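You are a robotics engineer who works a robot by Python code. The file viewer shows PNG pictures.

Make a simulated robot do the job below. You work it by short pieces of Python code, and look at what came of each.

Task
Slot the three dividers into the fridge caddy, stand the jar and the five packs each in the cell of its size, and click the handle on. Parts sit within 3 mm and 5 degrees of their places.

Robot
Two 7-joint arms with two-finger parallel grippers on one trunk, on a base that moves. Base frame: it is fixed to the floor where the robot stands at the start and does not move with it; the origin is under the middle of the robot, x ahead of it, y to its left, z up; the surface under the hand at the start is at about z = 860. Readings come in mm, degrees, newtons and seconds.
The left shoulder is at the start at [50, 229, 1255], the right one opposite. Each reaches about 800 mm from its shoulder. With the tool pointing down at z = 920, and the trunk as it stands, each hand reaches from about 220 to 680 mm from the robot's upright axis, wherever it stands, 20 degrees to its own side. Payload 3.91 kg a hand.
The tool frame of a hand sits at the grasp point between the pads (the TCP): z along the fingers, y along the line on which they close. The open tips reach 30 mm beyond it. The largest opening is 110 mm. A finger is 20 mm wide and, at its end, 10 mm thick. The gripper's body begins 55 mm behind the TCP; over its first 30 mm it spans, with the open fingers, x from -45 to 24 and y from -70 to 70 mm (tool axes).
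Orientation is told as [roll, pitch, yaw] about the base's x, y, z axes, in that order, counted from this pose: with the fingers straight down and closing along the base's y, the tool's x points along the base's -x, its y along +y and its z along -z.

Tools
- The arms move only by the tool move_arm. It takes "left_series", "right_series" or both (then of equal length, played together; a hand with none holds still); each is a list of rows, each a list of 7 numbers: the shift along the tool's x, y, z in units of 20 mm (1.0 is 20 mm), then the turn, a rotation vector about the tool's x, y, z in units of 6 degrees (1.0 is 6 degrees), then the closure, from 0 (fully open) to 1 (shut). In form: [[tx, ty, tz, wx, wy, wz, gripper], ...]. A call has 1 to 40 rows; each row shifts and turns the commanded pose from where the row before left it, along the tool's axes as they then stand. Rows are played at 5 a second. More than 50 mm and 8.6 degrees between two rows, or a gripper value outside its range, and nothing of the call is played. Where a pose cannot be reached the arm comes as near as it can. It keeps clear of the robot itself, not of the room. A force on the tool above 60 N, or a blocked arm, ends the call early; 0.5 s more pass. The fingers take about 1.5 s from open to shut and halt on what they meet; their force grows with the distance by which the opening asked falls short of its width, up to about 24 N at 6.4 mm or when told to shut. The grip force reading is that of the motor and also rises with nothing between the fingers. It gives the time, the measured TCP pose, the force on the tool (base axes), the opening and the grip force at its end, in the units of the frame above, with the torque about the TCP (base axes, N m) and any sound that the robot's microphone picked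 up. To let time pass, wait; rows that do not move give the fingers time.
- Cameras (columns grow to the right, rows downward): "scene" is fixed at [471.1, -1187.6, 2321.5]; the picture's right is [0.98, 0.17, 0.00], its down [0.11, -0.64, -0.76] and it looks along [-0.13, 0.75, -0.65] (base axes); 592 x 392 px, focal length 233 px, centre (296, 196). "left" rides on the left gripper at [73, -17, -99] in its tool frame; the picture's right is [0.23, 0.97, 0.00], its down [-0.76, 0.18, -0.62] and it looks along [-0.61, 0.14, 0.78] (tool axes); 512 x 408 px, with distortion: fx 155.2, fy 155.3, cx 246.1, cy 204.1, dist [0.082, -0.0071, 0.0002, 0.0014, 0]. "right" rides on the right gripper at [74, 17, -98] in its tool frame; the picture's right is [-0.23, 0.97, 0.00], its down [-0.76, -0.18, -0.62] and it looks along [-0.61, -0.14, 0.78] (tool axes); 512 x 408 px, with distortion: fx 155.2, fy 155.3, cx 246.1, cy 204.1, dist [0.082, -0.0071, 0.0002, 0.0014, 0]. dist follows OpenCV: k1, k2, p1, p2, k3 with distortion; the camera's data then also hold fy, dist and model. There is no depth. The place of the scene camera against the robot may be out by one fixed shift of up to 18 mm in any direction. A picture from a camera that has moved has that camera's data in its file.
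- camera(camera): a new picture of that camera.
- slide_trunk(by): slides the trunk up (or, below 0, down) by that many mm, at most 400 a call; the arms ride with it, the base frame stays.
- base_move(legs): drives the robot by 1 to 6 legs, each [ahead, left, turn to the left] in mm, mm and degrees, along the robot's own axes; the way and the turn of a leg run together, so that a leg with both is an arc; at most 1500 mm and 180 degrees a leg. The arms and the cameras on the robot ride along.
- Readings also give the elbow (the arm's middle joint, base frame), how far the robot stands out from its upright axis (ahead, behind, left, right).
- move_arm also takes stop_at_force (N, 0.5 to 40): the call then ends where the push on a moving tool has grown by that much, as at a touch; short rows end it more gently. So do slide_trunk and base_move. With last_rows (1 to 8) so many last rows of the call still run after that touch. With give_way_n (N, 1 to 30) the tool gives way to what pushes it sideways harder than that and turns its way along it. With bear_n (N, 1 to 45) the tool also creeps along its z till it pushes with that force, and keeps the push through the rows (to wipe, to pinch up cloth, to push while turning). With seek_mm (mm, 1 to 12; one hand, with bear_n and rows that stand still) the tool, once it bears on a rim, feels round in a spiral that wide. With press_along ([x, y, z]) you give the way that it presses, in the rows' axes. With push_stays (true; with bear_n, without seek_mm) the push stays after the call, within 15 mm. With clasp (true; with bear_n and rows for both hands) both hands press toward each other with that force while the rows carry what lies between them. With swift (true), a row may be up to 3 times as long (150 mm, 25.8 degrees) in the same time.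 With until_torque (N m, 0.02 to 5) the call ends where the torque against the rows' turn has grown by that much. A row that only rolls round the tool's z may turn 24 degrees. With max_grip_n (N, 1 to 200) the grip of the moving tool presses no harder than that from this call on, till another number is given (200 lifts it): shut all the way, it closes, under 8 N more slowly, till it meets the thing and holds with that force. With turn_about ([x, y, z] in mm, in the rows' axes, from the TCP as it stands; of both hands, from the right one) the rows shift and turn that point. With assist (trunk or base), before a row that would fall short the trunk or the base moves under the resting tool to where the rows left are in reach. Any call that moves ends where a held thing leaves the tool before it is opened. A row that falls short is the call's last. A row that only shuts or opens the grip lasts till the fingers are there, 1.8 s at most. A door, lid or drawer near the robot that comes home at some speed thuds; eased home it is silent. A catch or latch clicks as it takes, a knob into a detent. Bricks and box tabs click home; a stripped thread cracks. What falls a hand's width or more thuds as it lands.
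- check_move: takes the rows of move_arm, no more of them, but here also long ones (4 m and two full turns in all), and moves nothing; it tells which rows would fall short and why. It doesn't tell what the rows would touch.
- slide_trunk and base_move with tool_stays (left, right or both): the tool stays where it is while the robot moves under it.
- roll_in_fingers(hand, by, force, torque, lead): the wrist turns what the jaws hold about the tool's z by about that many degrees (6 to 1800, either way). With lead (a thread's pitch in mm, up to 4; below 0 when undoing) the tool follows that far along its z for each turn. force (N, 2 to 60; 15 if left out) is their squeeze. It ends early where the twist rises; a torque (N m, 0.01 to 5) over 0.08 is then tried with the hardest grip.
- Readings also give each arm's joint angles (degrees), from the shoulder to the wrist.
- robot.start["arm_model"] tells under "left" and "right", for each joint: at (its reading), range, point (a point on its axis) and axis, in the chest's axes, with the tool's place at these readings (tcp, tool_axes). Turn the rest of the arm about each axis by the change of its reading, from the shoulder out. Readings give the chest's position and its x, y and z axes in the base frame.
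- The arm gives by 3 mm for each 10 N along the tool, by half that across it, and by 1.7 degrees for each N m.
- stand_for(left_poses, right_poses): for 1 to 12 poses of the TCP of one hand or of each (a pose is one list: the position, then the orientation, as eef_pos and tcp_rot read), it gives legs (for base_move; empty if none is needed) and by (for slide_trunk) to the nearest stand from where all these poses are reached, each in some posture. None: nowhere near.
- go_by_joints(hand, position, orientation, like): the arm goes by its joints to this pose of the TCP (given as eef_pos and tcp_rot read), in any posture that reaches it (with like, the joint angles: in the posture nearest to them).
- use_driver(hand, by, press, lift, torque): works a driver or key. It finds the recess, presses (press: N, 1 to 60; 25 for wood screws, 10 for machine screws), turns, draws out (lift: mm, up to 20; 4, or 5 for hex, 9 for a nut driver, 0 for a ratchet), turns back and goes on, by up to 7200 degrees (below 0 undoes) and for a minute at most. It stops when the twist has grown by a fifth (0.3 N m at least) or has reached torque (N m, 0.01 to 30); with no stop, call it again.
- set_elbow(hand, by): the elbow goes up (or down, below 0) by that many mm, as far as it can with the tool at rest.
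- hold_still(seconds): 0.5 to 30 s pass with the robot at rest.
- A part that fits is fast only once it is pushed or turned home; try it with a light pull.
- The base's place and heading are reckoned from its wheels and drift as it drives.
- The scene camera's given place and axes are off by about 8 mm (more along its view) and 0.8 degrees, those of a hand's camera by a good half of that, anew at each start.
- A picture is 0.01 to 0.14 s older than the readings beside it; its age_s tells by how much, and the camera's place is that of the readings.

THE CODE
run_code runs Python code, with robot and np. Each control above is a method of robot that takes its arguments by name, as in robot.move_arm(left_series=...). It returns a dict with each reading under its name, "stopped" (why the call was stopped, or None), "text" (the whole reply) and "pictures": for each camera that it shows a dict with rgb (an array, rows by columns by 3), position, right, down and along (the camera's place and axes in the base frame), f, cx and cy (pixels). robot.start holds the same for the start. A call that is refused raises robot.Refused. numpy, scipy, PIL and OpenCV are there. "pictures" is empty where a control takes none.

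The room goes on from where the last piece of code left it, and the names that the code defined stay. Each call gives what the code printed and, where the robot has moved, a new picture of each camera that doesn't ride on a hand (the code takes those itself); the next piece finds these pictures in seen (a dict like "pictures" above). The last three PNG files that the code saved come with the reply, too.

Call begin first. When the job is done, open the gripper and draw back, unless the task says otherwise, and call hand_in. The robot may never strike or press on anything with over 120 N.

Request:
begin()

```text
The code runs in /workdir/runs/start0.
t: 0.0
left_eef_pos: [416.2, 0.5, 1207.1]
left_tcp_rot: [0.0, 0.1, 0.0]
left_wrist_force: [0.8, 0.5, -0.3]
left_moment: [-0.01, -0.01, -0.02]
left_opening: 109.7
left_gripper_force: 0.0
left_joint angles: [110.8, 14.6, -89.5, 91.5, 110.3, -95.1, 77.9]
left_elbow: [333.4, 288.4, 1362.7]
right_eef_pos: [325.4, -354.1, 1149.5]
right_tcp_rot: [0.0, -0.1, 0.0]
right_wrist_force: [0.6, 0.4, 0.7]
right_moment: [0.03, 0.02, -0.01]
right_opening: 110.1
right_gripper_force: 0.0
right_joint angles: [-12.8, 101.4, 25.1, 125.8, -74.0, 93.2, -140.0]
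right_elbow: [83.6, -531.9, 1317.6]
trunk travel left (down, up): [-475.0, 28.0]
robot x, y, heading: [-0.5, -2.0, -0.2]
stands out: [461.0, 295.0, 341.0, 600.0]
chest position: [-0.4, 0.3, 1255.7]
chest axes: [[1.0, 0.0, 0.0], [0.0, 1.0, 0.0], [0.0, 0.0, 1.0]]
at 0 s; pictures: scene
```

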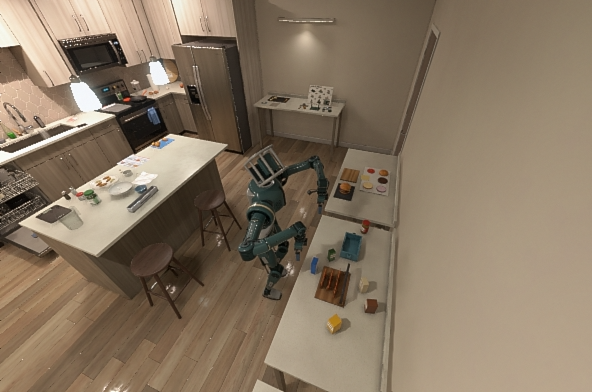

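```python
from PIL import Image
import cv2, json
print(robot.start.keys())
print(robot.start['arm_model'])
def save(p,name,scale=1,crop=None):
    im=Image.fromarray(p['rgb'] if isinstance(p,dict) else p)
    if crop: im=im.crop(crop)
    if scale!=1: im=im.resize((int(im.width*scale),int(im.height*scale)),Image.BICUBIC)
    im.save(name)
S=robot.camera(camera='scene')
print(S.keys(), S['text'])
ps=S['pictures']['scene']
print({k:v for k,v in ps.items() if k!='rgb'})
save(ps,'s.png',5,(250,130,430,370))
pl=robot.camera(camera='left')['pictures']['left']
pr=robot.camera(camera='right')['pictures']['right']
print({k:v for k,v in pl.items() if k!='rgb'})
save(pl,'l.png',2);save(pr,'r.png',2)
```

```text
dict_keys(['stopped', 'text', 't', 'left_eef_pos', 'left_tcp_rot', 'left_wrist_force', 'left_moment', 'left_opening', 'left_gripper_force', 'left_joint angles', 'left_elbow', 'right_eef_pos', 'right_tcp_rot', 'right_wrist_force', 'right_moment', 'right_opening', 'right_gripper_force', 'right_joint angles', 'right_elbow', 'trunk travel left (down, up)', 'robot x, y, heading', 'stands out', 'chest position', 'chest axes', 'pictures', 'arm_model'])
{'left': {'at': [110.79, 14.61, -89.54, 91.48, 110.28, -95.1, 77.88], 'range': [[-66.0, 170.0], [-23.0, 147.0], [-147.0, 147.0], [2.0, 144.0], [-164.0, 164.0], [-115.0, 115.0], [-172.0, 172.0]], 'point': [[50.0, 164.6, 0.0], [50.0, 229.0, 0.0], [134.1, 252.5, 31.9], [335.1, 287.8, 108.4], [373.4, 198.9, 123.8], [416.2, 0.2, 141.8], [416.2, 0.3, 86.8]], 'axis': [[0.0, -1.0, 0.0], [-0.3549, 0.0, 0.9349], [-0.9047, -0.2522, -0.3435], [0.3568, -0.0078, -0.9341], [-0.2095, 0.9738, -0.0882], [-0.9776, -0.2104, -0.0006], [-0.0004, -0.0007, 1.0]], 'slides': [False, False, False, False, False, False, False], 'tcp': [416.2, 0.4, -48.2], 'tool_axes':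 [[-1.0, -0.0005, -0.0004], [-0.0005, 1.0, 0.0007], [0.0004, 0.0007, -1.0]]}, 'right': {'at': [-12.78, 101.36, 25.14, 125.76, -73.97, 93.19, -140.03], 'range': [[-66.0, 170.0], [-23.0, 147.0], [-147.0, 147.0], [2.0, 144.0], [-164.0, 164.0], [-115.0, 115.0], [-172.0, 172.0]], 'point': [[50.0, -164.6, 0.0], [50.0, -229.0, 0.0], [54.1, -320.2, 17.9], [83.0, -531.3, 63.7], [168.6, -484.7, 74.5], [324.8, -353.9, 85.6], [324.8, -354.0, 30.6]], 'axis': [[0.0, -1.0, 0.0], [-0.9752, 0.0, 0.2212], [0.0436, -0.9804, 0.1921], [-0.2179, 0.1784, 0.9595], [0.7657, 0.6408, 0.0548], [-0.6418, 0.7669, -0.0005], [-0.0002, -0.0009, -1.0]], 'slides': [False, False, False, False, False, False, False], 'tcp': [324.8, -354.1, -104.4], 'tool_axes': [[-1.0, 0.0008, 0.0002], [0.0008, 1.0, -0.0009], [-0.0002, -0.0009, -1.0]]}}
dict_keys(['stopped', 'text', 'taken', 'pictures']) taken
{'position': array([  471.1, -1187.6,  2321.5]), 'right': array([0.985 , 0.1724, 0.    ]), 'down': array([ 0.1121, -0.6403, -0.7599]), 'along': array([-0.131 ,  0.7486, -0.65  ]), 'f': 232.8, 'cx': 296.0, 'cy': 196.0, 'age_s': 0.025}
{'position': array([ 343.7,  -18.6, 1304.8]), 'right': array([-0.2269,  0.9739,  0.    ]), 'down': array([0.7616, 0.1774, 0.6232]), 'along': array([ 0.6069,  0.1415, -0.7821]), 'f': 155.2, 'cx': 246.1, 'cy': 204.1, 'fy': 155.3, 'dist': array([ 0.082 , -0.0071,  0.0002,  0.0014,  0.    ]), 'model': 'radial', 'age_s': 0.024}
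at 0 s; pictures: s.png, l.png, r.png
```

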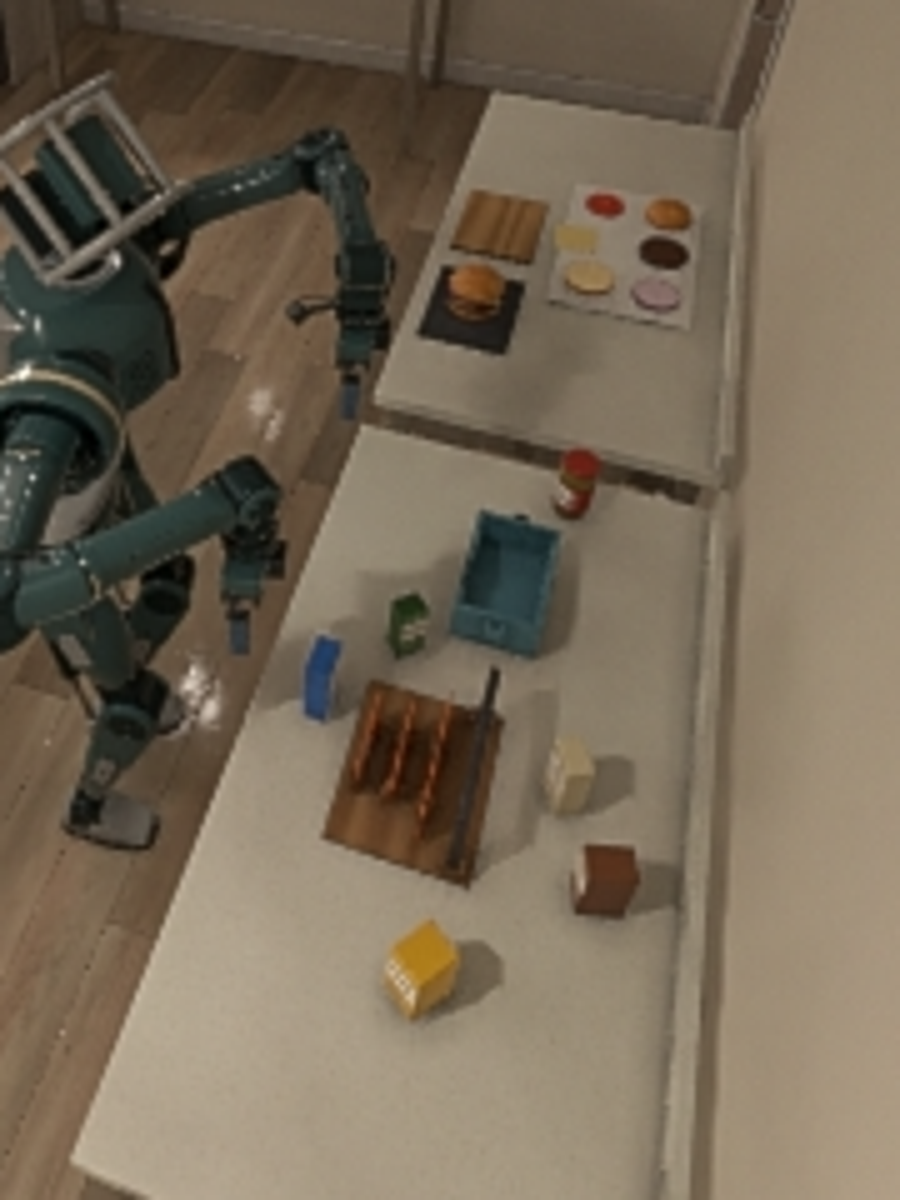

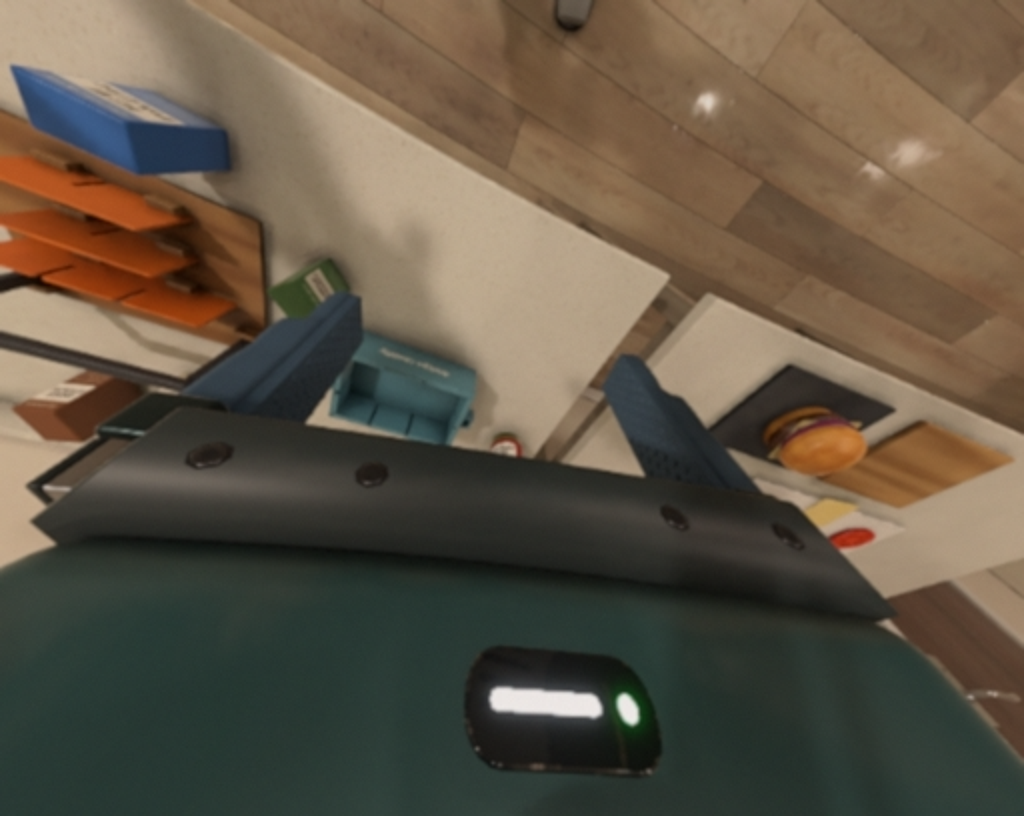

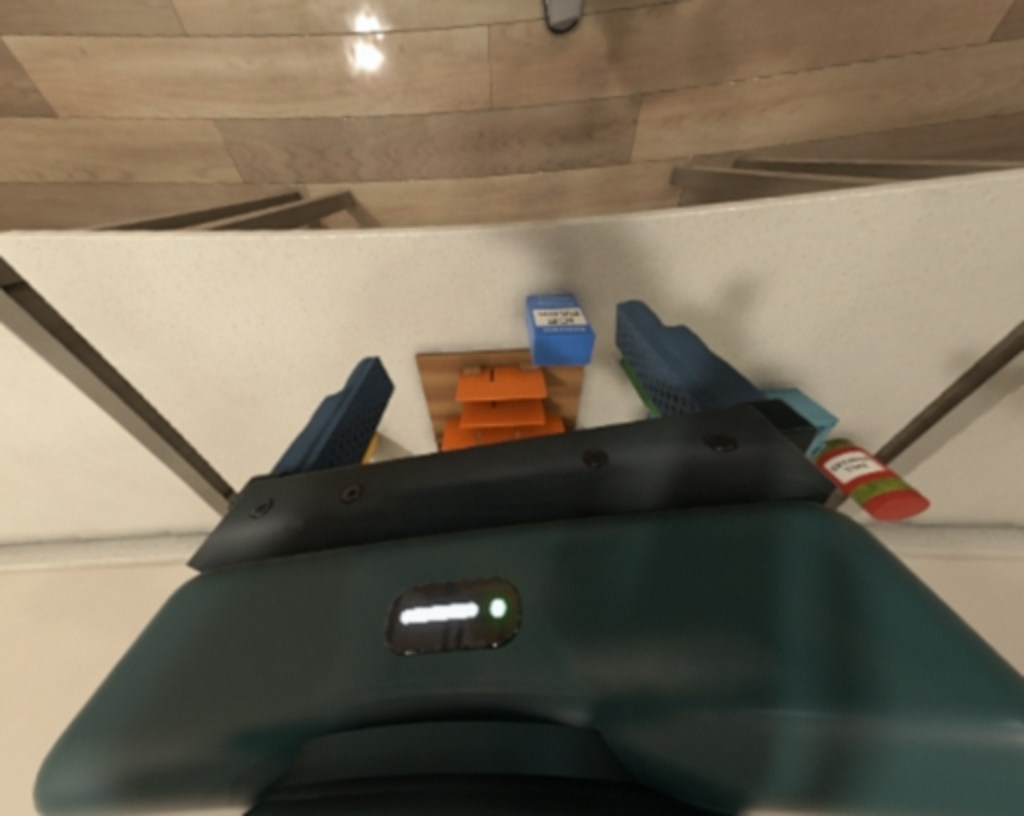

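```python
from scipy.spatial.transform import Rotation as Rot
import time, pickle
R0=np.diag([-1.,1,-1])
def rpy2R(rpy): return Rot.from_euler('xyz',rpy,degrees=True).as_matrix()@R0
def R2rpy(R): return Rot.from_matrix(R@R0.T).as_euler('xyz',degrees=True)
def Kd(p):
    K=np.array([[p['f'],0,p['cx']],[0,p.get('fy',p['f']),p['cy']],[0,0,1.]])
    return K,np.array(p.get('dist',np.zeros(5)),float)
def camR(p): return np.stack([p['right'],p['down'],p['along']],1)
def ray(p,u,v):
    K,d=Kd(p)
    x=cv2.undistortPointsIter(np.array([[[u,v]]],float),K,d,None,None,(3,100,1e-9))[0,0]
    r=camR(p)@np.array([x[0],x[1],1]); return r/np.linalg.norm(r)
def onz(p,u,v,z):
    r=ray(p,u,v); o=np.array(p['position']); return o+r*(z-o[2])/r[2]
def proj(p,P):
    P=np.atleast_2d(np.array(P,float)); K,d=Kd(p)
    c=(P-p['position'])@camR(p)
    return cv2.projectPoints(c,np.zeros(3),np.zeros(3),K,d)[0][:,0]
def tri(obs):
    A=np.zeros((3,3));b=np.zeros(3)
    for p,u,v in obs:
        r=ray(p,u,v);M=np.eye(3)-np.outer(r,r);A+=M;b+=M@p['position']
    X=np.linalg.solve(A,b)
    return X,[np.round(proj(p,X)[0]-[u,v],1) for p,u,v in obs]
np.set_printoptions(precision=1,suppress=True,linewidth=150)
def sc(u,v,z=860): return onz(ps,250+u/5,130+v/5,z)
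for n,(u,v) in dict(tblNL=(362,425),tblNR=(75,1160),tblFL=(700,505),cad1=(452,635),cad2=(535,657),jar=(570,510),green=(408,650),blue=(318,715),brd1=(372,682),brd2=(325,836),brd3=(468,885),brd4=(503,715),cream=(568,805),brown=(600,905),yellow=(420,1000)).items(): print(n,sc(u,v))
print(tri([(pl,668/2,274/2),(ps,250+362/5,130+425/5)]))
print(tri([(pl,262/2,222/2),(pr,587/2,347/2),(ps,250+372/5,130+682/5)]))
```

```text
tblNL [450.3 281.8 860. ]
tblNR [ 247.6 -857.7  860. ]
tblFL [1013.4  193.   860. ]
cad1 [ 619.5 -131.3  860. ]
cad2 [ 739.5 -148.5  860. ]
jar [802.5 145.2 860. ]
green [ 556.9 -168.5  860. ]
blue [ 439.6 -296.   860. ]
brd1 [ 509.4 -230.8  860. ]
brd2 [ 468.3 -465.6  860. ]
brd3 [ 649.9 -496.7  860. ]
brd4 [ 693.4 -251.6  860. ]
cream [ 776.7 -369.6  860. ]
brown [ 809.6 -493.3  860. ]
yellow [ 597.9 -639.   860. ]
(array([430.5, 228.6, 896.8]), [array([-0.5, 10.1]), array([-2.5,  1. ])])
(array([ 484.3, -255. ,  874.7]), [array([4.8, 7.6]), array([1.9, 4.5]), array([-3.7,  1.2])])
at 0 s; pictures: none, as the robot has not moved
```

```python
ST={'last':robot.start}
GR={'left':0.0,'right':0.0}
def upd(r):
    ST['last']=r; return r
def pose(h,r=None):
    r=r or ST['last']; return np.array(r[h+'_eef_pos'],float), rpy2R(r[h+'_tcp_rot'])
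def brief(r,h=None):
    for k in ([h] if h else ['left','right']):
        print(k,'pos',np.array(r[k+'_eef_pos']),'rot',np.array(r[k+'_tcp_rot']),'F',np.array(r[k+'_wrist_force']),'M',r[k+'_moment'],'open',r[k+'_opening'],'gf',r[k+'_gripper_force'])
    if r['stopped']: print('STOPPED:',r['stopped'])
    for l in r['text'].split('\n'):
        if any(w in l.lower() for w in ['sound','click','thud','heard','short','felt','sank']): print('  >',l)
def mkrows(p0,Ra,p1,Rb,g,step=30,astep=6,n=None):
    rv=Rot.from_matrix(Ra.T@Rb).as_rotvec()
    if n is None: n=max(1,int(np.ceil(max(np.linalg.norm(p1-p0)/step,np.degrees(np.linalg.norm(rv))/astep))))
    rows=[];Rc=Ra.copy();dR=Rot.from_rotvec(rv/n).as_matrix()
    for i in range(n):
        t=Rc.T@((p1-p0)/n)/20
        rows.append([*map(float,t),*map(float,np.degrees(rv/n)/6),float(g)])
        Rc=Rc@dR
    return rows
def plan(h,pos=None,rpy=None,R=None,g=None,step=30,astep=6,d=None):
    p0,Ra=pose(h)
    p1=p0.copy() if pos is None else np.array(pos,float)
    if d is not None: p1=p1+np.array(d,float)
    Rb=R if R is not None else (Ra if rpy is None else rpy2R(rpy))
    return mkrows(p0,Ra,p1,Rb,GR[h] if g is None else g,step,astep)
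def go(h,pos=None,rpy=None,R=None,g=None,step=30,astep=6,d=None,q=False,**kw):
    rows=plan(h,pos,rpy,R,g,step,astep,d)
    if g is not None: GR[h]=g
    while rows:
        r=upd(robot.move_arm(**{h+'_series':rows[:40]},**kw)); rows=rows[40:]
        if r['stopped']: break
    if not q or r['stopped']: brief(r,h)
    return r
def chk(h,pos=None,rpy=None,R=None,d=None):
    rows=plan(h,pos,rpy,R,None,50,8.5,d)
    print(robot.check_move(**{h+'_series':rows})['text'])
def grip(h,g,**kw):
    GR[h]=g
    r=upd(robot.move_arm(**{h+'_series':[[0,0,0,0,0,0,g]]*3},**kw)); brief(r,h); return r
PICS={}
def snap(h,name=None,scale=2,crop=None):
    p=robot.camera(camera=h)['pictures'][h]
    if h!='scene': p['tcp']=pose(h); p['hand']=h
    if name:
        PICS[name]=p; save(p,name+'.png',scale,crop)
    return p
r=upd(robot.base_move(legs=[[130,-125,-10]]))
print(r['text'])
snap('left','l1');snap('right','r1')
```

```text
t: 2.3
left_eef_pos: [523.6, -206.7, 1207.1]
left_tcp_rot: [0.0, 0.0, -10.1]
left_wrist_force: [-0.4, -1.0, -0.5]
left_moment: [0.0, 0.02, -0.01]
left_opening: 109.7
left_gripper_force: 0.0
left_joint angles: [110.8, 14.6, -89.5, 91.5, 110.3, -95.1, 77.9]
left_elbow: [493.9, 87.9, 1363.7]
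right_eef_pos: [370.7, -539.9, 1149.3]
right_tcp_rot: [-0.2, 0.0, -10.1]
right_wrist_force: [0.1, 0.3, 0.1]
right_moment: [0.03, -0.01, -0.01]
right_opening: 110.1
right_gripper_force: 0.0
right_joint angles: [-12.8, 101.4, 25.1, 125.8, -74.0, 93.2, -140.0]
right_elbow: [102.2, -670.2, 1316.3]
trunk travel left (down, up): [-475.0, 28.0]
robot x, y, heading: [115.7, -133.7, -9.9]
stands out: [461.0, 295.0, 342.0, 600.0]
chest position: [114.9, -134.5, 1254.3]
chest axes: [[0.9845, -0.1754, 0.0003], [0.1754, 0.9845, -0.0003], [-0.0002, 0.0003, 1.0]]
at 2 s; pictures: scene, l1.png, r1.png
```

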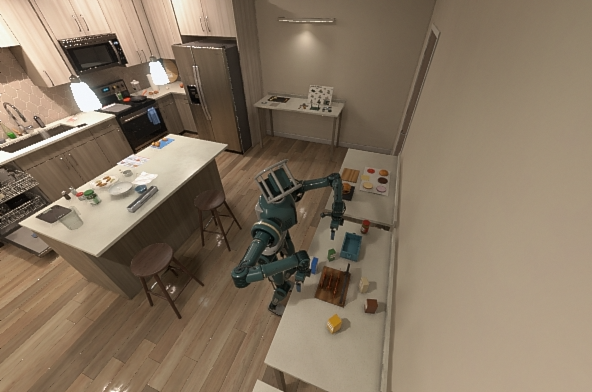

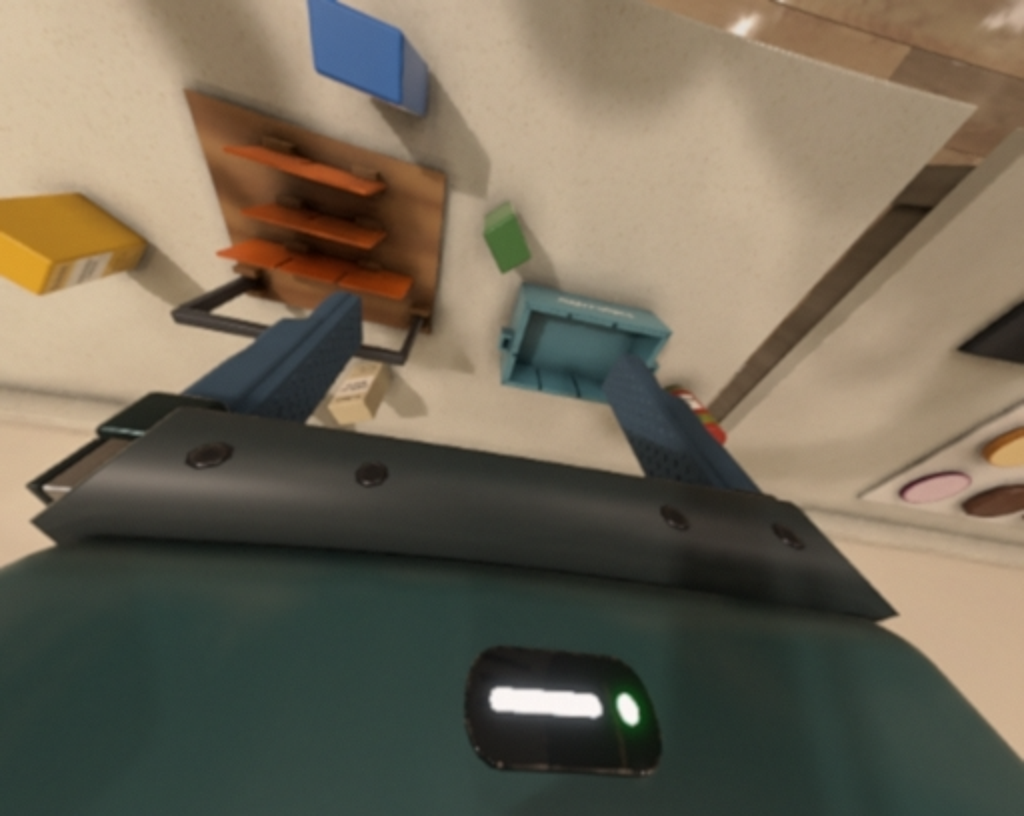

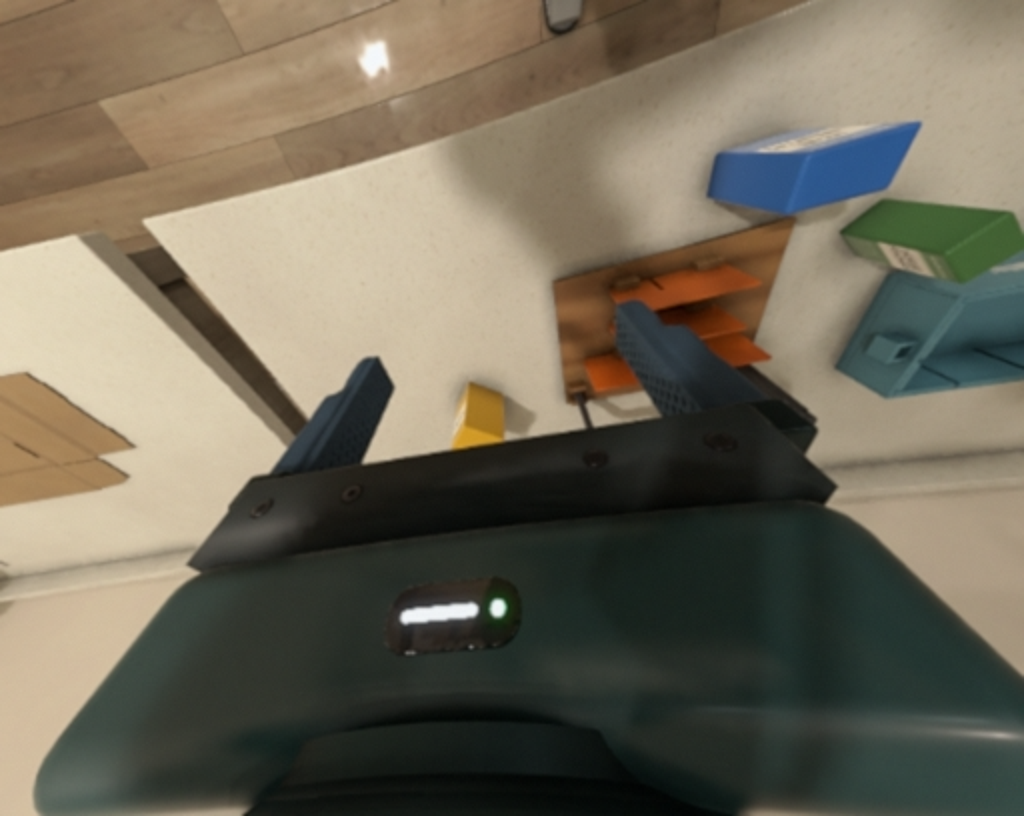

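```python
chk('left',[720,-50,1110],[0,0,-10])
go('left',[720,-50,1110],[0,0,-10])
snap('left','l2',3,(60,0,440,260))
go('left',[700,-50,1030],[0,0,-10])
snap('left','l3',3,(60,0,440,260))
```

```text
every row is in reach
left pos [ 721.7  -50.1 1110.7] rot [  0.    0.1 -10.1] F [ 0.3 -0.9 -0.3] M [0.05, 0.02, -0.01] open 109.7 gf 0.1
left pos [ 699.   -48.7 1028.9] rot [  0.    0.  -10.1] F [-0.6 -0.1  0. ] M [0.01, 0.01, -0.01] open 109.7 gf 0.0
at 5 s; pictures: scene, l2.png, l3.png
```

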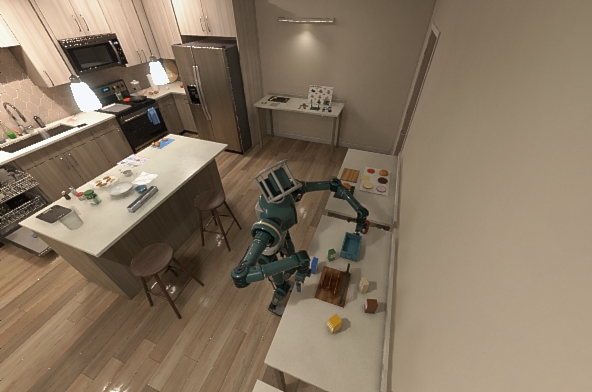

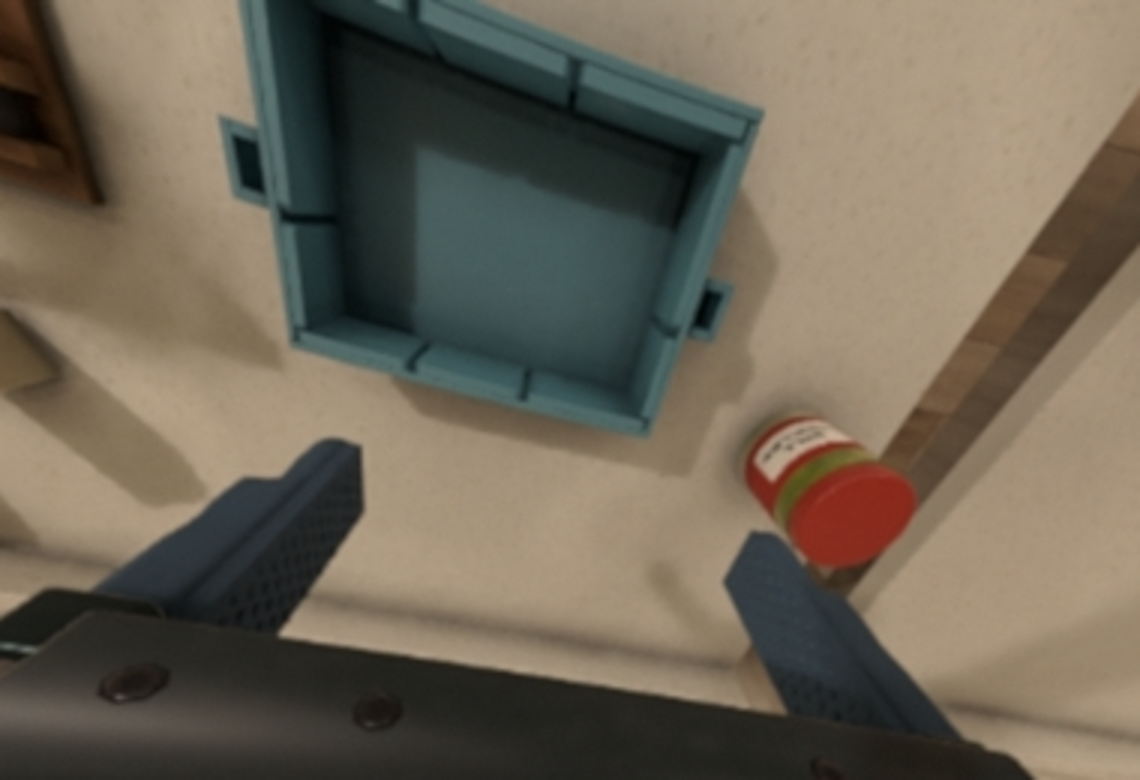

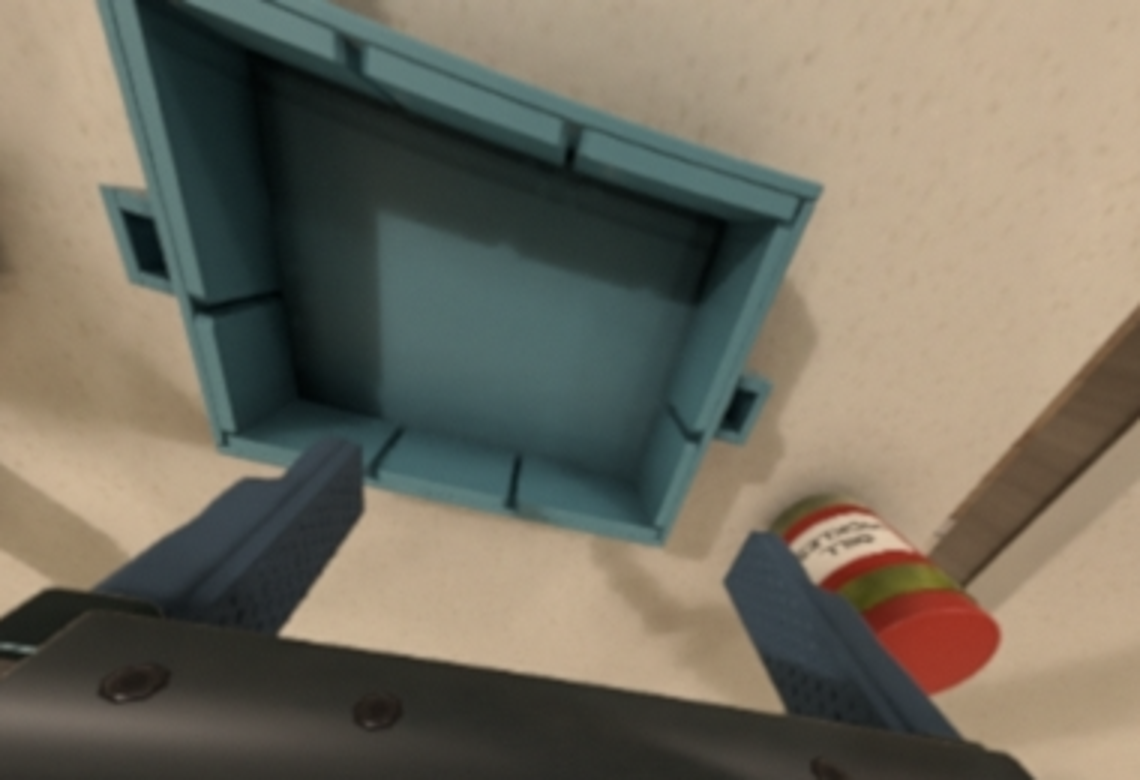

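```python
go('left',[690,-20,1110],[0,0,-10])
snap('left','l4')
chk('right',[600,-380,1140],[0,0,-10])
go('right',[520,-400,1140],[0,0,-10])
snap('right','r2',3,(80,0,460,260))
go('right',[640,-400,1140],[0,0,-10])
snap('right','r3',3,(80,0,460,260))
print(ST['last']['text'])
```

```text
left pos [ 689.4  -21.3 1110.1] rot [  0.   -0.1 -10.1] F [ 0.2 -0.1  0.4] M [0.0, 0.0, 0.01] open 109.7 gf 0.0
right hand would fall short: row 6 (row 6: joint 1, 2 at its end (1 is at the shoulder); short by 17.0 mm and 0.0 degrees; another posture of the arm reaches the last pose; with assist the robot looks for a place from which the rows are in reach)
right pos [ 520.6 -399.7 1141.8] rot [ -0.2   0.1 -10.2] F [ 0.  -0.1 -0.7] M [-0.01, -0.04, -0.01] open 110.1 gf 0.1
right pos [ 593.3 -401.3 1141.9] rot [ 0.2 -0.3 -9.7] F [-0.2  0.7  0.9] M [0.05, -0.01, 0.0] open 110.1 gf 0.0
  > right hand out of reach, approached as far as the arm can: row 3 (row 3: joint 1, 2 at its end (1 is at the shoulder); short by 17.0 mm and 0.0 degrees)
t: 9.5
left_eef_pos: [689.4, -21.2, 1110.3]
left_tcp_rot: [0.1, -0.1, -10.1]
left_wrist_force: [-0.3, 1.1, -0.6]
left_moment: [-0.02, -0.01, 0.03]
left_opening: 109.7
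left_gripper_force: 0.1
left_joint angles: [99.5, 36.3, -97.1, 78.3, 97.7, -90.2, 41.5]
left_elbow: [487.1, 200.4, 1296.8]
right_eef_pos: [593.3, -401.3, 1141.9]
right_tcp_rot: [0.2, -0.3, -9.7]
right_wrist_force: [-0.2, 0.7, 0.9]
right_moment: [0.05, -0.01, 0.0]
right_opening: 110.1
right_gripper_force: 0.0
right_joint angles: [-66.8, 146.7, 68.5, 84.8, -69.9, 83.7, -133.5]
right_elbow: [341.6, -561.5, 1356.8]
right hand out of reach, approached as far as the arm can: row 3 (row 3: joint 1, 2 at its end (1 is at the shoulder); short by 17.0 mm and 0.0 degrees)
right joints allow a turn about the tool's z of: [300.0, -30.0]
trunk travel left (down, up): [-475.0, 28.0]
robot x, y, heading: [115.8, -133.9, -9.9]
stands out: [594.0, 295.0, 463.0, 455.0]
chest position: [112.9, -134.9, 1255.8]
chest axes: [[0.9845, -0.1755, 0.0004], [0.1755, 0.9845, -0.0001], [-0.0004, 0.0001, 1.0]]
at 9 s; pictures: scene, l4.png, r2.png, r3.png
```

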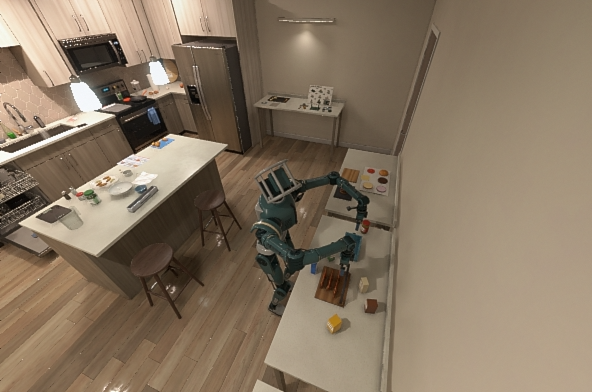

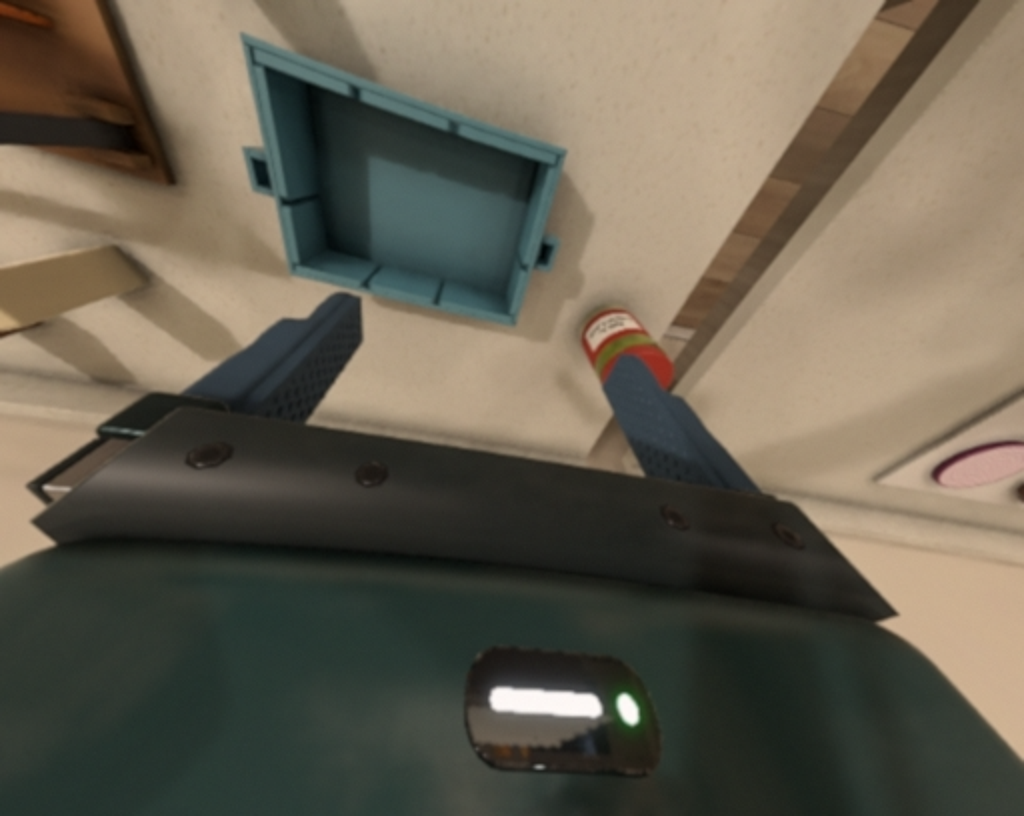

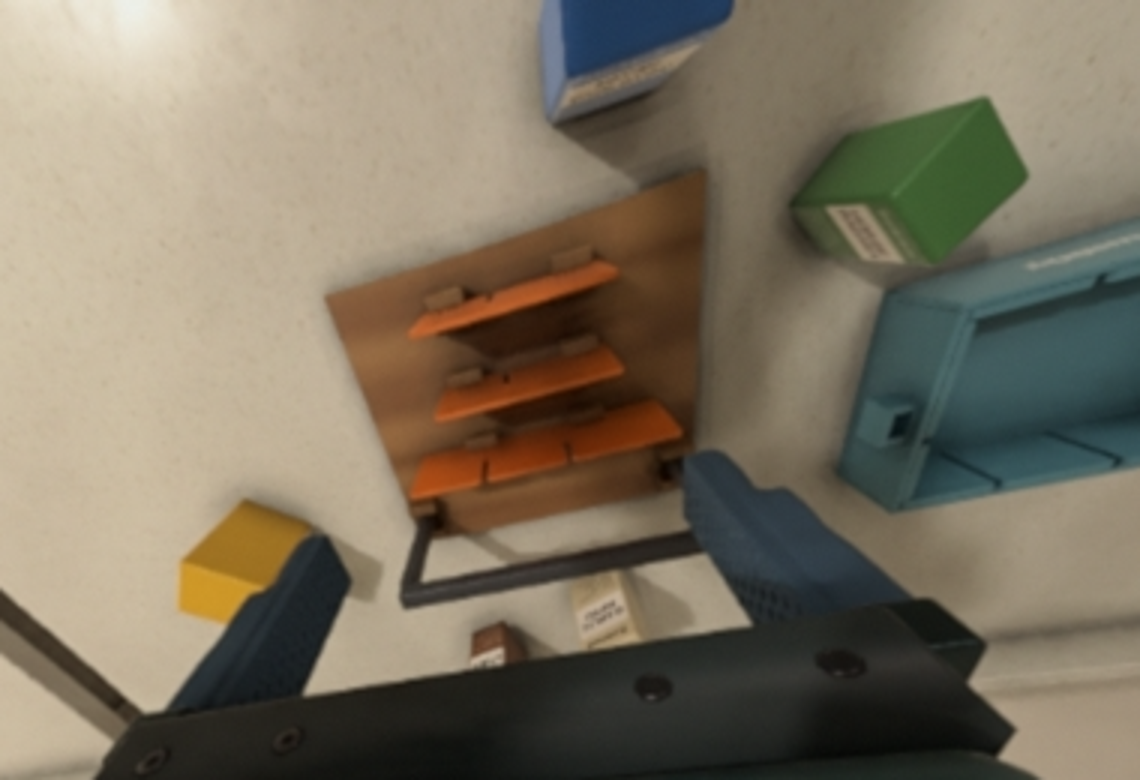

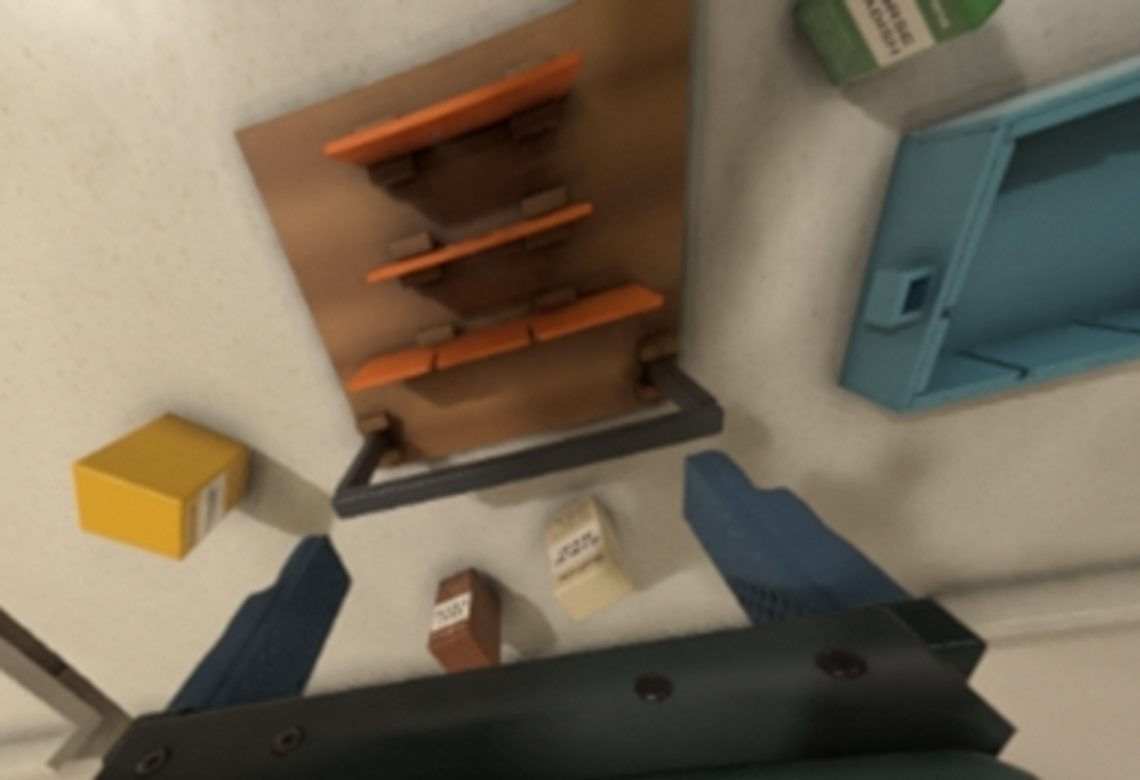

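```python
AM=robot.start['arm_model']
def fk(h,q,full=False):
    m=AM[h];R=np.eye(3);t=np.zeros(3);pts=[]
    for i in range(7):
        a=np.array(m['axis'][i]);a=a/np.linalg.norm(a);p=np.array(m['point'][i])
        pts.append(R@p+t)
        Ri=Rot.from_rotvec(a*np.radians(q[i]-m['at'][i])).as_matrix()
        t=R@(p-Ri@p)+t;R=R@Ri
    P=R@np.array(m['tcp'])+t;Rt=R@np.array(m['tool_axes']).T
    return (P,Rt,pts) if full else (P,Rt)
def chest(r=None):
    r=r or ST['last']; return np.array(r['chest position']),np.array(r['chest axes'])
r=ST['last'];c,A=chest()
for h in ['left','right']:
    P,Rt=fk(h,r[h+'_joint angles'])
    print(h,c+A.T@P, c+A@P, r[h+'_eef_pos'])
def o(name,x,y,s=3,x0=80,y0=0): return (PICS[name],x0+(x+.5)/s-.5,y0+(y+.5)/s-.5)
TH=np.radians(-10)
def uv(P): return np.array([P[0]*np.cos(TH)+P[1]*np.sin(TH),-P[0]*np.sin(TH)+P[1]*np.cos(TH),P[2]])
for n,a,b in [('board',(327,297),(236,132)),('handle',(404,606),(338,516)),('s1a',(410,335),(326,152)),('s1b',(619,270),(580,55)),('s2a',(435,417),(367,279)),('s2b',(623,369),(592,207)),('La',(411,497),(349,387)),('Lb',(682,430),(663,300)),('cadfar',(892,512),(897,412)),('cadnear',(966,312),(1000,115)),('cadbot',(838,468),(840,383)),('yel',(181,563),(75,463))]:
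    X,e=tri([o('r2',*a),o('r3',*b)]);print(n,X,uv(X),e)
for n,a,b in [('cNL',(763,111),(821,187)),('cFL',(647,435),(663,545)),('cFR',(291,346),(219,451)),('sockR',(220,116),(101,185)),('sockL',(731,285),(772,380))]:
    X,e=tri([o('l2',*a,x0=60),o('l3',*b,x0=60)]);print(n,X,uv(X),e)
```

```text
left [ 687.9  -21.3 1110.2] [ 613.1  170.4 1109.8] [689.4, -21.2, 1110.3]
right [ 593.1 -401.  1140.5] [ 655.3 -218.7 1140.1] [593.3, -401.3, 1141.9]
board [ 439.5 -485.1  873.9] [ 517.1 -401.4  873.9] [array([ 0.2, -0.1]), array([-0.3,  0.1])]
handle [ 602.4 -504.9  991.9] [ 680.9 -392.6  991.9] [array([ 0.2, -0.1]), array([-0.2,  0.1])]
s1a [ 472.6 -433.1  937.1] [ 540.6 -344.5  937.1] [array([ 0.3, -0.2]), array([-0.4,  0.2])]
s1b [ 491.1 -321.2  938.6] [ 539.5 -231.   938.6] [array([ 0.1, -0.1]), array([-0.2,  0.1])]
s2a [ 516.  -441.8  934. ] [ 584.9 -345.5  934. ] [array([ 0.2, -0.1]), array([-0.2,  0.1])]
s2b [ 535.2 -328.6  939.9] [ 584.1 -230.6  939.9] [array([ 0.6, -0.2]), array([-0.7,  0.3])]
La [ 553.5 -478.8  940.9] [ 628.3 -375.4  940.9] [array([ 0.6, -0.3]), array([-0.7,  0.3])]
Lb [ 585.1 -302.5  935. ] [ 628.8 -196.3  935. ] [array([ 0.4, -0.1]), array([-0.5,  0.2])]
cadfar [ 699.1 -185.8  934.6] [720.8 -61.6 934.6] [array([-0.4,  0. ]), array([ 0.4, -0.1])]
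cadnear [ 578.2 -175.5  952.4] [599.9 -72.5 952.4] [array([-0.4,  0.1]), array([ 0.5, -0.2])]
cadbot [ 711.3 -170.7  842.1] [730.2 -44.6 842.1] [array([ 0.4, -0. ]), array([-0.5,  0.1])]
yel [ 528.7 -640.   962. ] [ 631.8 -538.5  962. ] [array([ 0.7, -0.4]), array([-0.9,  0.4])]
cNL [611.9  22.6 932.6] [598.7 128.5 932.6] [array([-0.2,  0.4]), array([ 0.4, -0.5])]
cFL [731.   -0.  935.6] [719.9 126.9 935.6] [array([ 0.2, -0.1]), array([-0.2,  0. ])]
cFR [ 700.5 -186.8  933.1] [722.2 -62.3 933.1] [array([0.2, 0.1]), array([-0.2, -0.1])]
sockR [ 625.5 -189.4  929.3] [648.9 -77.9 929.3] [array([0.2, 0.2]), array([-0.3, -0.3])]
sockL [663.9  30.1 924.3] [648.6 144.9 924.3] [array([ 0.4, -0.3]), array([-0.4,  0.3])]
at 9 s; pictures: none, as the robot has not moved
```

```python
from scipy.optimize import least_squares
def xy(u,v,z): return np.array([u*np.cos(TH)-v*np.sin(TH),u*np.sin(TH)+v*np.cos(TH),z])
def ik(h,P,Rt,q0,c=None,A=None,wm=0.02):
    if c is None: c,A=chest()
    Pc=A@(np.array(P)-c);Rc=A@Rt
    rg=np.array(AM[h]['range']);mid=rg.mean(1);hw=(rg[:,1]-rg[:,0])/2
    def f(q):
        p,R=fk(h,q)
        return np.r_[(p-Pc),np.degrees(Rot.from_matrix(R@Rc.T).as_rotvec())*3,wm*20*((q-mid)/hw)**3]
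    s=least_squares(f,np.clip(q0,rg[:,0]+1,rg[:,1]-1),bounds=(rg[:,0],rg[:,1]),max_nfev=60)
    q=s.x;err=np.linalg.norm(s.fun[:6]);marg=np.minimum(q-rg[:,0],rg[:,1]-q).min()
    el=c+A.T@fk(h,q,True)[2][3]
    return q,err,marg,el
rng=np.random.default_rng(0)
def iks(h,P,Rt,n=14,**k):
    rg=np.array(AM[h]['range']);out=[]
    for i in range(n):
        q,e,m,el=ik(h,P,Rt,rng.uniform(rg[:,0],rg[:,1]),**k)
        if e<1 and not any(np.abs(q-x[0]).max()<10 for x in out): out.append((q,e,m,el))
    for q,e,m,el in sorted(out,key=lambda x:-x[2]): print(q,round(m),uv(el))
    return out
t0=time.time()
iks('right',xy(580,-300,1130),rpy2R([0,0,-10]),20);print(time.time()-t0)
for n,a,b in [('cream',(590,497),None),('brown',(470,568),None)]:
    p,u_,v_=o('r3',*a);print(n,uv(onz(p,u_,v_,860)))
```

```text
[ 105.2   44.9  -97.7  105.   -78.8   90.3 -120.8] 25 [ 409.7 -547.8 1314.7]
[104.8  45.  -97.2 105.  101.  -90.5  59.3] 24 [ 409.9 -548.  1313.2]
[  89.5   44.5  -77.7  105.    92.8 -101.7   60.6] 13 [ 418.7 -546.2 1258.2]
[-53.3 141.5  54.  105.  115.2 -73.4  53.7] 5 [ 393.6 -522.9 1397.6]
[ -52.8  141.8   53.3  105.   -64.4   73.  -126.6] 5 [ 393.1 -521.7 1399.7]
0.9802711009979248
cream [ 767.2 -235.5  860. ]
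brown [ 813.6 -355.7  860. ]
at 9 s; pictures: none, as the robot has not moved
```

```python
go('right',xy(440,-470,1200),[0,0,-10])
print(ST['last']['right_joint angles'])
try:
    r=upd(robot.go_by_joints(hand='right',position=list(map(float,xy(480,-430,1200))),orientation=[0,0,-10],like=[105,45,-97,105,101,-90,59]))
    print(r['text'])
except robot.Refused as e: print('refused',e)
```

```text
right pos [ 350.8 -538.3 1199.2] rot [ 0.3 -0.2 -9.8] F [-0.4  0.4  0.2] M [0.01, 0.02, -0.01] open 110.1 gf 0.0
[-29.9, 95.8, 55.9, 125.8, -69.9, 107.3, -137.2]
t: 18.2
left_eef_pos: [689.7, -21.3, 1111.6]
left_tcp_rot: [0.0, 0.0, -10.1]
left_wrist_force: [-1.0, -0.2, 0.7]
left_moment: [-0.03, -0.02, 0.0]
left_opening: 109.7
left_gripper_force: 0.0
left_joint angles: [99.9, 36.3, -97.6, 78.2, 98.1, -90.0, 41.4]
left_elbow: [490.0, 200.7, 1298.2]
right_eef_pos: [398.8, -507.0, 1201.0]
right_tcp_rot: [-0.3, 0.1, -10.1]
right_wrist_force: [-0.3, 0.1, -0.7]
right_moment: [0.03, 0.02, 0.02]
right_opening: 110.1
right_gripper_force: 0.1
right_joint angles: [-42.0, 107.8, 63.2, 120.8, 111.7, -99.8, 47.2]
right_elbow: [154.0, -668.3, 1330.3]
trunk travel left (down, up): [-475.0, 28.0]
robot x, y, heading: [115.8, -133.9, -9.9]
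stands out: [594.0, 295.0, 463.0, 586.0]
chest position: [114.9, -133.9, 1255.5]
chest axes: [[0.9845, -0.1754, -0.0001], [0.1754, 0.9845, -0.0001], [0.0001, 0.0001, 1.0]]
at 18 s; pictures: scene
```

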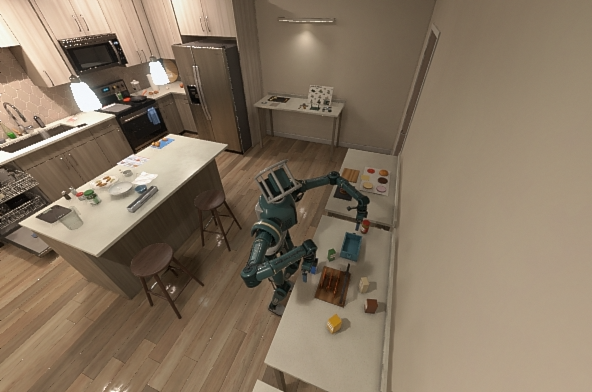

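```python
iks('right',xy(480,-430,1200),rpy2R([0,0,-10]),20)
Pt=xy(580,-360,1200)
q,e,m,el=ik('right',Pt,rpy2R([0,0,-10]),[105,45,-97,105,101,-90,59]);print(q,e,m,uv(el))
try:
    r=upd(robot.go_by_joints(hand='right',position=list(map(float,Pt)),orientation=[0,0,-10],like=list(map(float,q))))
    print(r['text'])
except robot.Refused as e: print('refused',e)
```

```text
[-14.  117.9  28.5 121.  119.4 -86.2  40.3] 23 [ 239.8 -610.7 1400.1]
[ 119.3   74.2  -95.3  121.   109.  -105.3   48.8] 10 [ 276.4 -634.2 1304.4]
[160.4 -23.  143.9 121.   34.6  60.5 129.9] 0 [ 298.4 -230.9 1523.4]
[ 160.5  -23.   143.9  121.  -145.4  -60.5  -50.1] 0 [ 298.4 -230.9 1523.4]
[ 117.7   51.7 -101.7  101.6  108.7  -96.7   49.1] 0.0005578696786330055 18.32381772005361 [ 371.2 -572.5 1348.6]
t: 23.8
left_eef_pos: [689.3, -21.2, 1111.6]
left_tcp_rot: [0.0, 0.0, -10.1]
left_wrist_force: [-0.3, 0.0, -0.8]
left_moment: [-0.01, 0.01, -0.01]
left_opening: 109.7
left_gripper_force: 0.1
left_joint angles: [100.2, 36.3, -97.9, 78.2, 98.3, -89.9, 41.4]
left_elbow: [490.0, 200.7, 1298.2]
right_eef_pos: [508.6, -455.8, 1199.6]
right_tcp_rot: [0.1, 0.2, -9.9]
right_wrist_force: [0.1, -0.5, -0.1]
right_moment: [-0.01, 0.03, 0.04]
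right_opening: 110.1
right_gripper_force: 0.0
right_joint angles: [-65.6, 128.2, 82.8, 101.2, 107.3, -98.8, 49.7]
right_elbow: [269.5, -628.3, 1339.6]
trunk travel left (down, up): [-475.0, 28.0]
robot x, y, heading: [115.8, -133.9, -9.9]
stands out: [594.0, 295.0, 463.0, 526.0]
chest position: [114.7, -134.6, 1255.1]
chest axes: [[0.9845, -0.1754, 0.0002], [0.1754, 0.9845, 0.0], [-0.0002, 0.0, 1.0]]
at 24 s; pictures: scene
```

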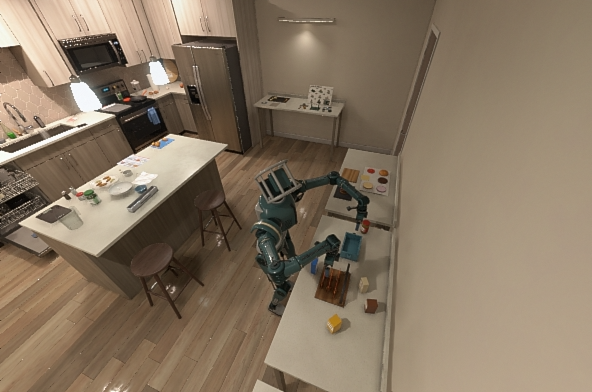

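```python
c,A=chest()
def solve_wrist(h,q4,Rt,w0):
    def f(w):
        p,R=fk(h,np.r_[q4,w]);return Rot.from_matrix(R@(A@Rt).T).as_rotvec()
    s=least_squares(f,w0);q=np.r_[q4,s.x];return q,c+A.T@fk(h,q)[0]
Rt=rpy2R([0,0,-10])
for q4 in [[-40,90,65,115],[0,90,25,115],[40,90,-15,115],[90,90,-65,115],[90,80,-65,115],[90,70,-68,115]]:
    q,P=solve_wrist('right',q4,Rt,[110,-100,50]);print(q,uv(P))
```

```text
[ -40.    90.    65.   115.   101.1 -112.5   27.1] [ 457.8 -543.6 1192.2]
[   0.    90.    25.   115.   101.1 -112.5   27.1] [ 457.8 -543.6 1192.2]
[  40.    90.   -15.   115.   101.1 -112.5   27.1] [ 457.7 -543.6 1192.2]
[  90.    90.   -65.   115.   101.1 -112.5   27.1] [ 457.7 -543.6 1192.2]
[  90.    80.   -65.   115.   101.2 -112.5   37.1] [ 488.6 -493.3 1192.2]
[  90.    70.   -68.   115.    99.7 -109.8   46.6] [ 516.3 -436.3 1177.8]
at 24 s; pictures: none, as the robot has not moved
```

```python
def gj(h,q,Rt):
    c,A=chest();P=c+A.T@fk(h,q)[0]
    try:
        r=upd(robot.go_by_joints(hand=h,position=list(map(float,P)),orientation=list(map(float,R2rpy(Rt))),like=list(map(float,q))))
        print('want',np.array(q),'got',r[h+'_joint angles']);brief(r,h)
    except robot.Refused as e: print('refused',e)
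q,P=solve_wrist('right',[-40,90,58,115],Rt,[110,-100,50]);print(q,uv(P))
gj('right',q,Rt)
q,P=solve_wrist('right',[40,88,-22,115],Rt,[110,-100,50]);print(q,uv(P))
gj('right',q,Rt)
```

```text
[ -40.    90.    58.   115.    97.8 -106.3   26. ] [ 471.3 -543.6 1158.1]
want [ -40.    90.    58.   115.    97.8 -106.3   26. ] got [-49.0, 90.0, 66.8, 115.2, 97.5, -106.0, 25.9]
right pos [ 368.9 -618.5 1158. ] rot [-0.2 -0.3 -9.9] F [ 0.4  0.4 -0.4] M [0.01, -0.01, -0.03] open 110.1 gf 0.1
[  40.    88.   -22.   115.    96.4 -106.9   26.9] [ 475.7 -539.6 1152.8]
want [  40.    88.   -22.   115.    96.4 -106.9   26.9] got [-50.1, 91.2, 68.3, 114.4, 98.7, -106.1, 26.6]
right pos [ 373.  -614.8 1151.5] rot [  0.3   0.1 -10. ] F [-0.9 -0.1  0.3] M [0.02, -0.06, 0.02] open 110.1 gf 0.0
at 29 s; pictures: scene
```

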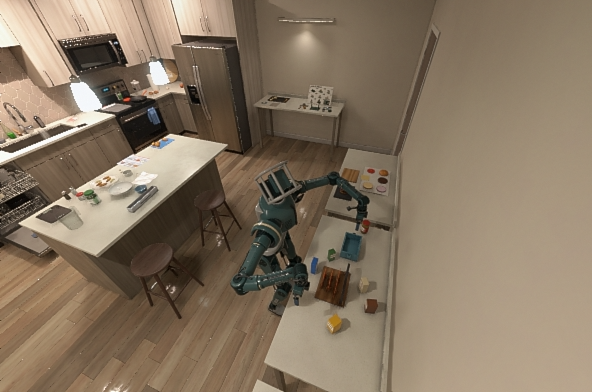

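```python
q,P=solve_wrist('right',[85,68,-68,115],Rt,[110,-100,50]);print(q,uv(P))
q0=np.array(ST['last']['right_joint angles'])
for s in np.linspace(0,1,6):
    c,A=chest();print(uv(c+A.T@fk('right',q0+(q-q0)*s)[0]))
gj('right',q,Rt)
print(ST['last']['right_elbow'])
```

```text
[  85.    68.   -68.   115.    95.8 -106.5   47.4] [ 527.9 -424.7 1148.3]
[ 473.5 -539.4 1151.7]
[ 465.4 -545.1 1136.6]
[ 472.1 -526.9 1119.2]
[ 490.4 -490.6 1111.5]
[ 510.9 -450.5 1118.6]
[ 526.2 -424.4 1138. ]
want [  85.    68.   -68.   115.    95.8 -106.5   47.4] got [82.8, 67.8, -64.8, 115.4, 95.5, -107.7, 47.7]
right pos [ 444.1 -509.9 1138.6] rot [  0.1  -0.3 -10. ] F [-0.3  0.2 -0.2] M [0.0, 0.0, 0.0] open 110.1 gf 0.0
[206.2, -670.2, 1235.9]
at 34 s; pictures: scene
```

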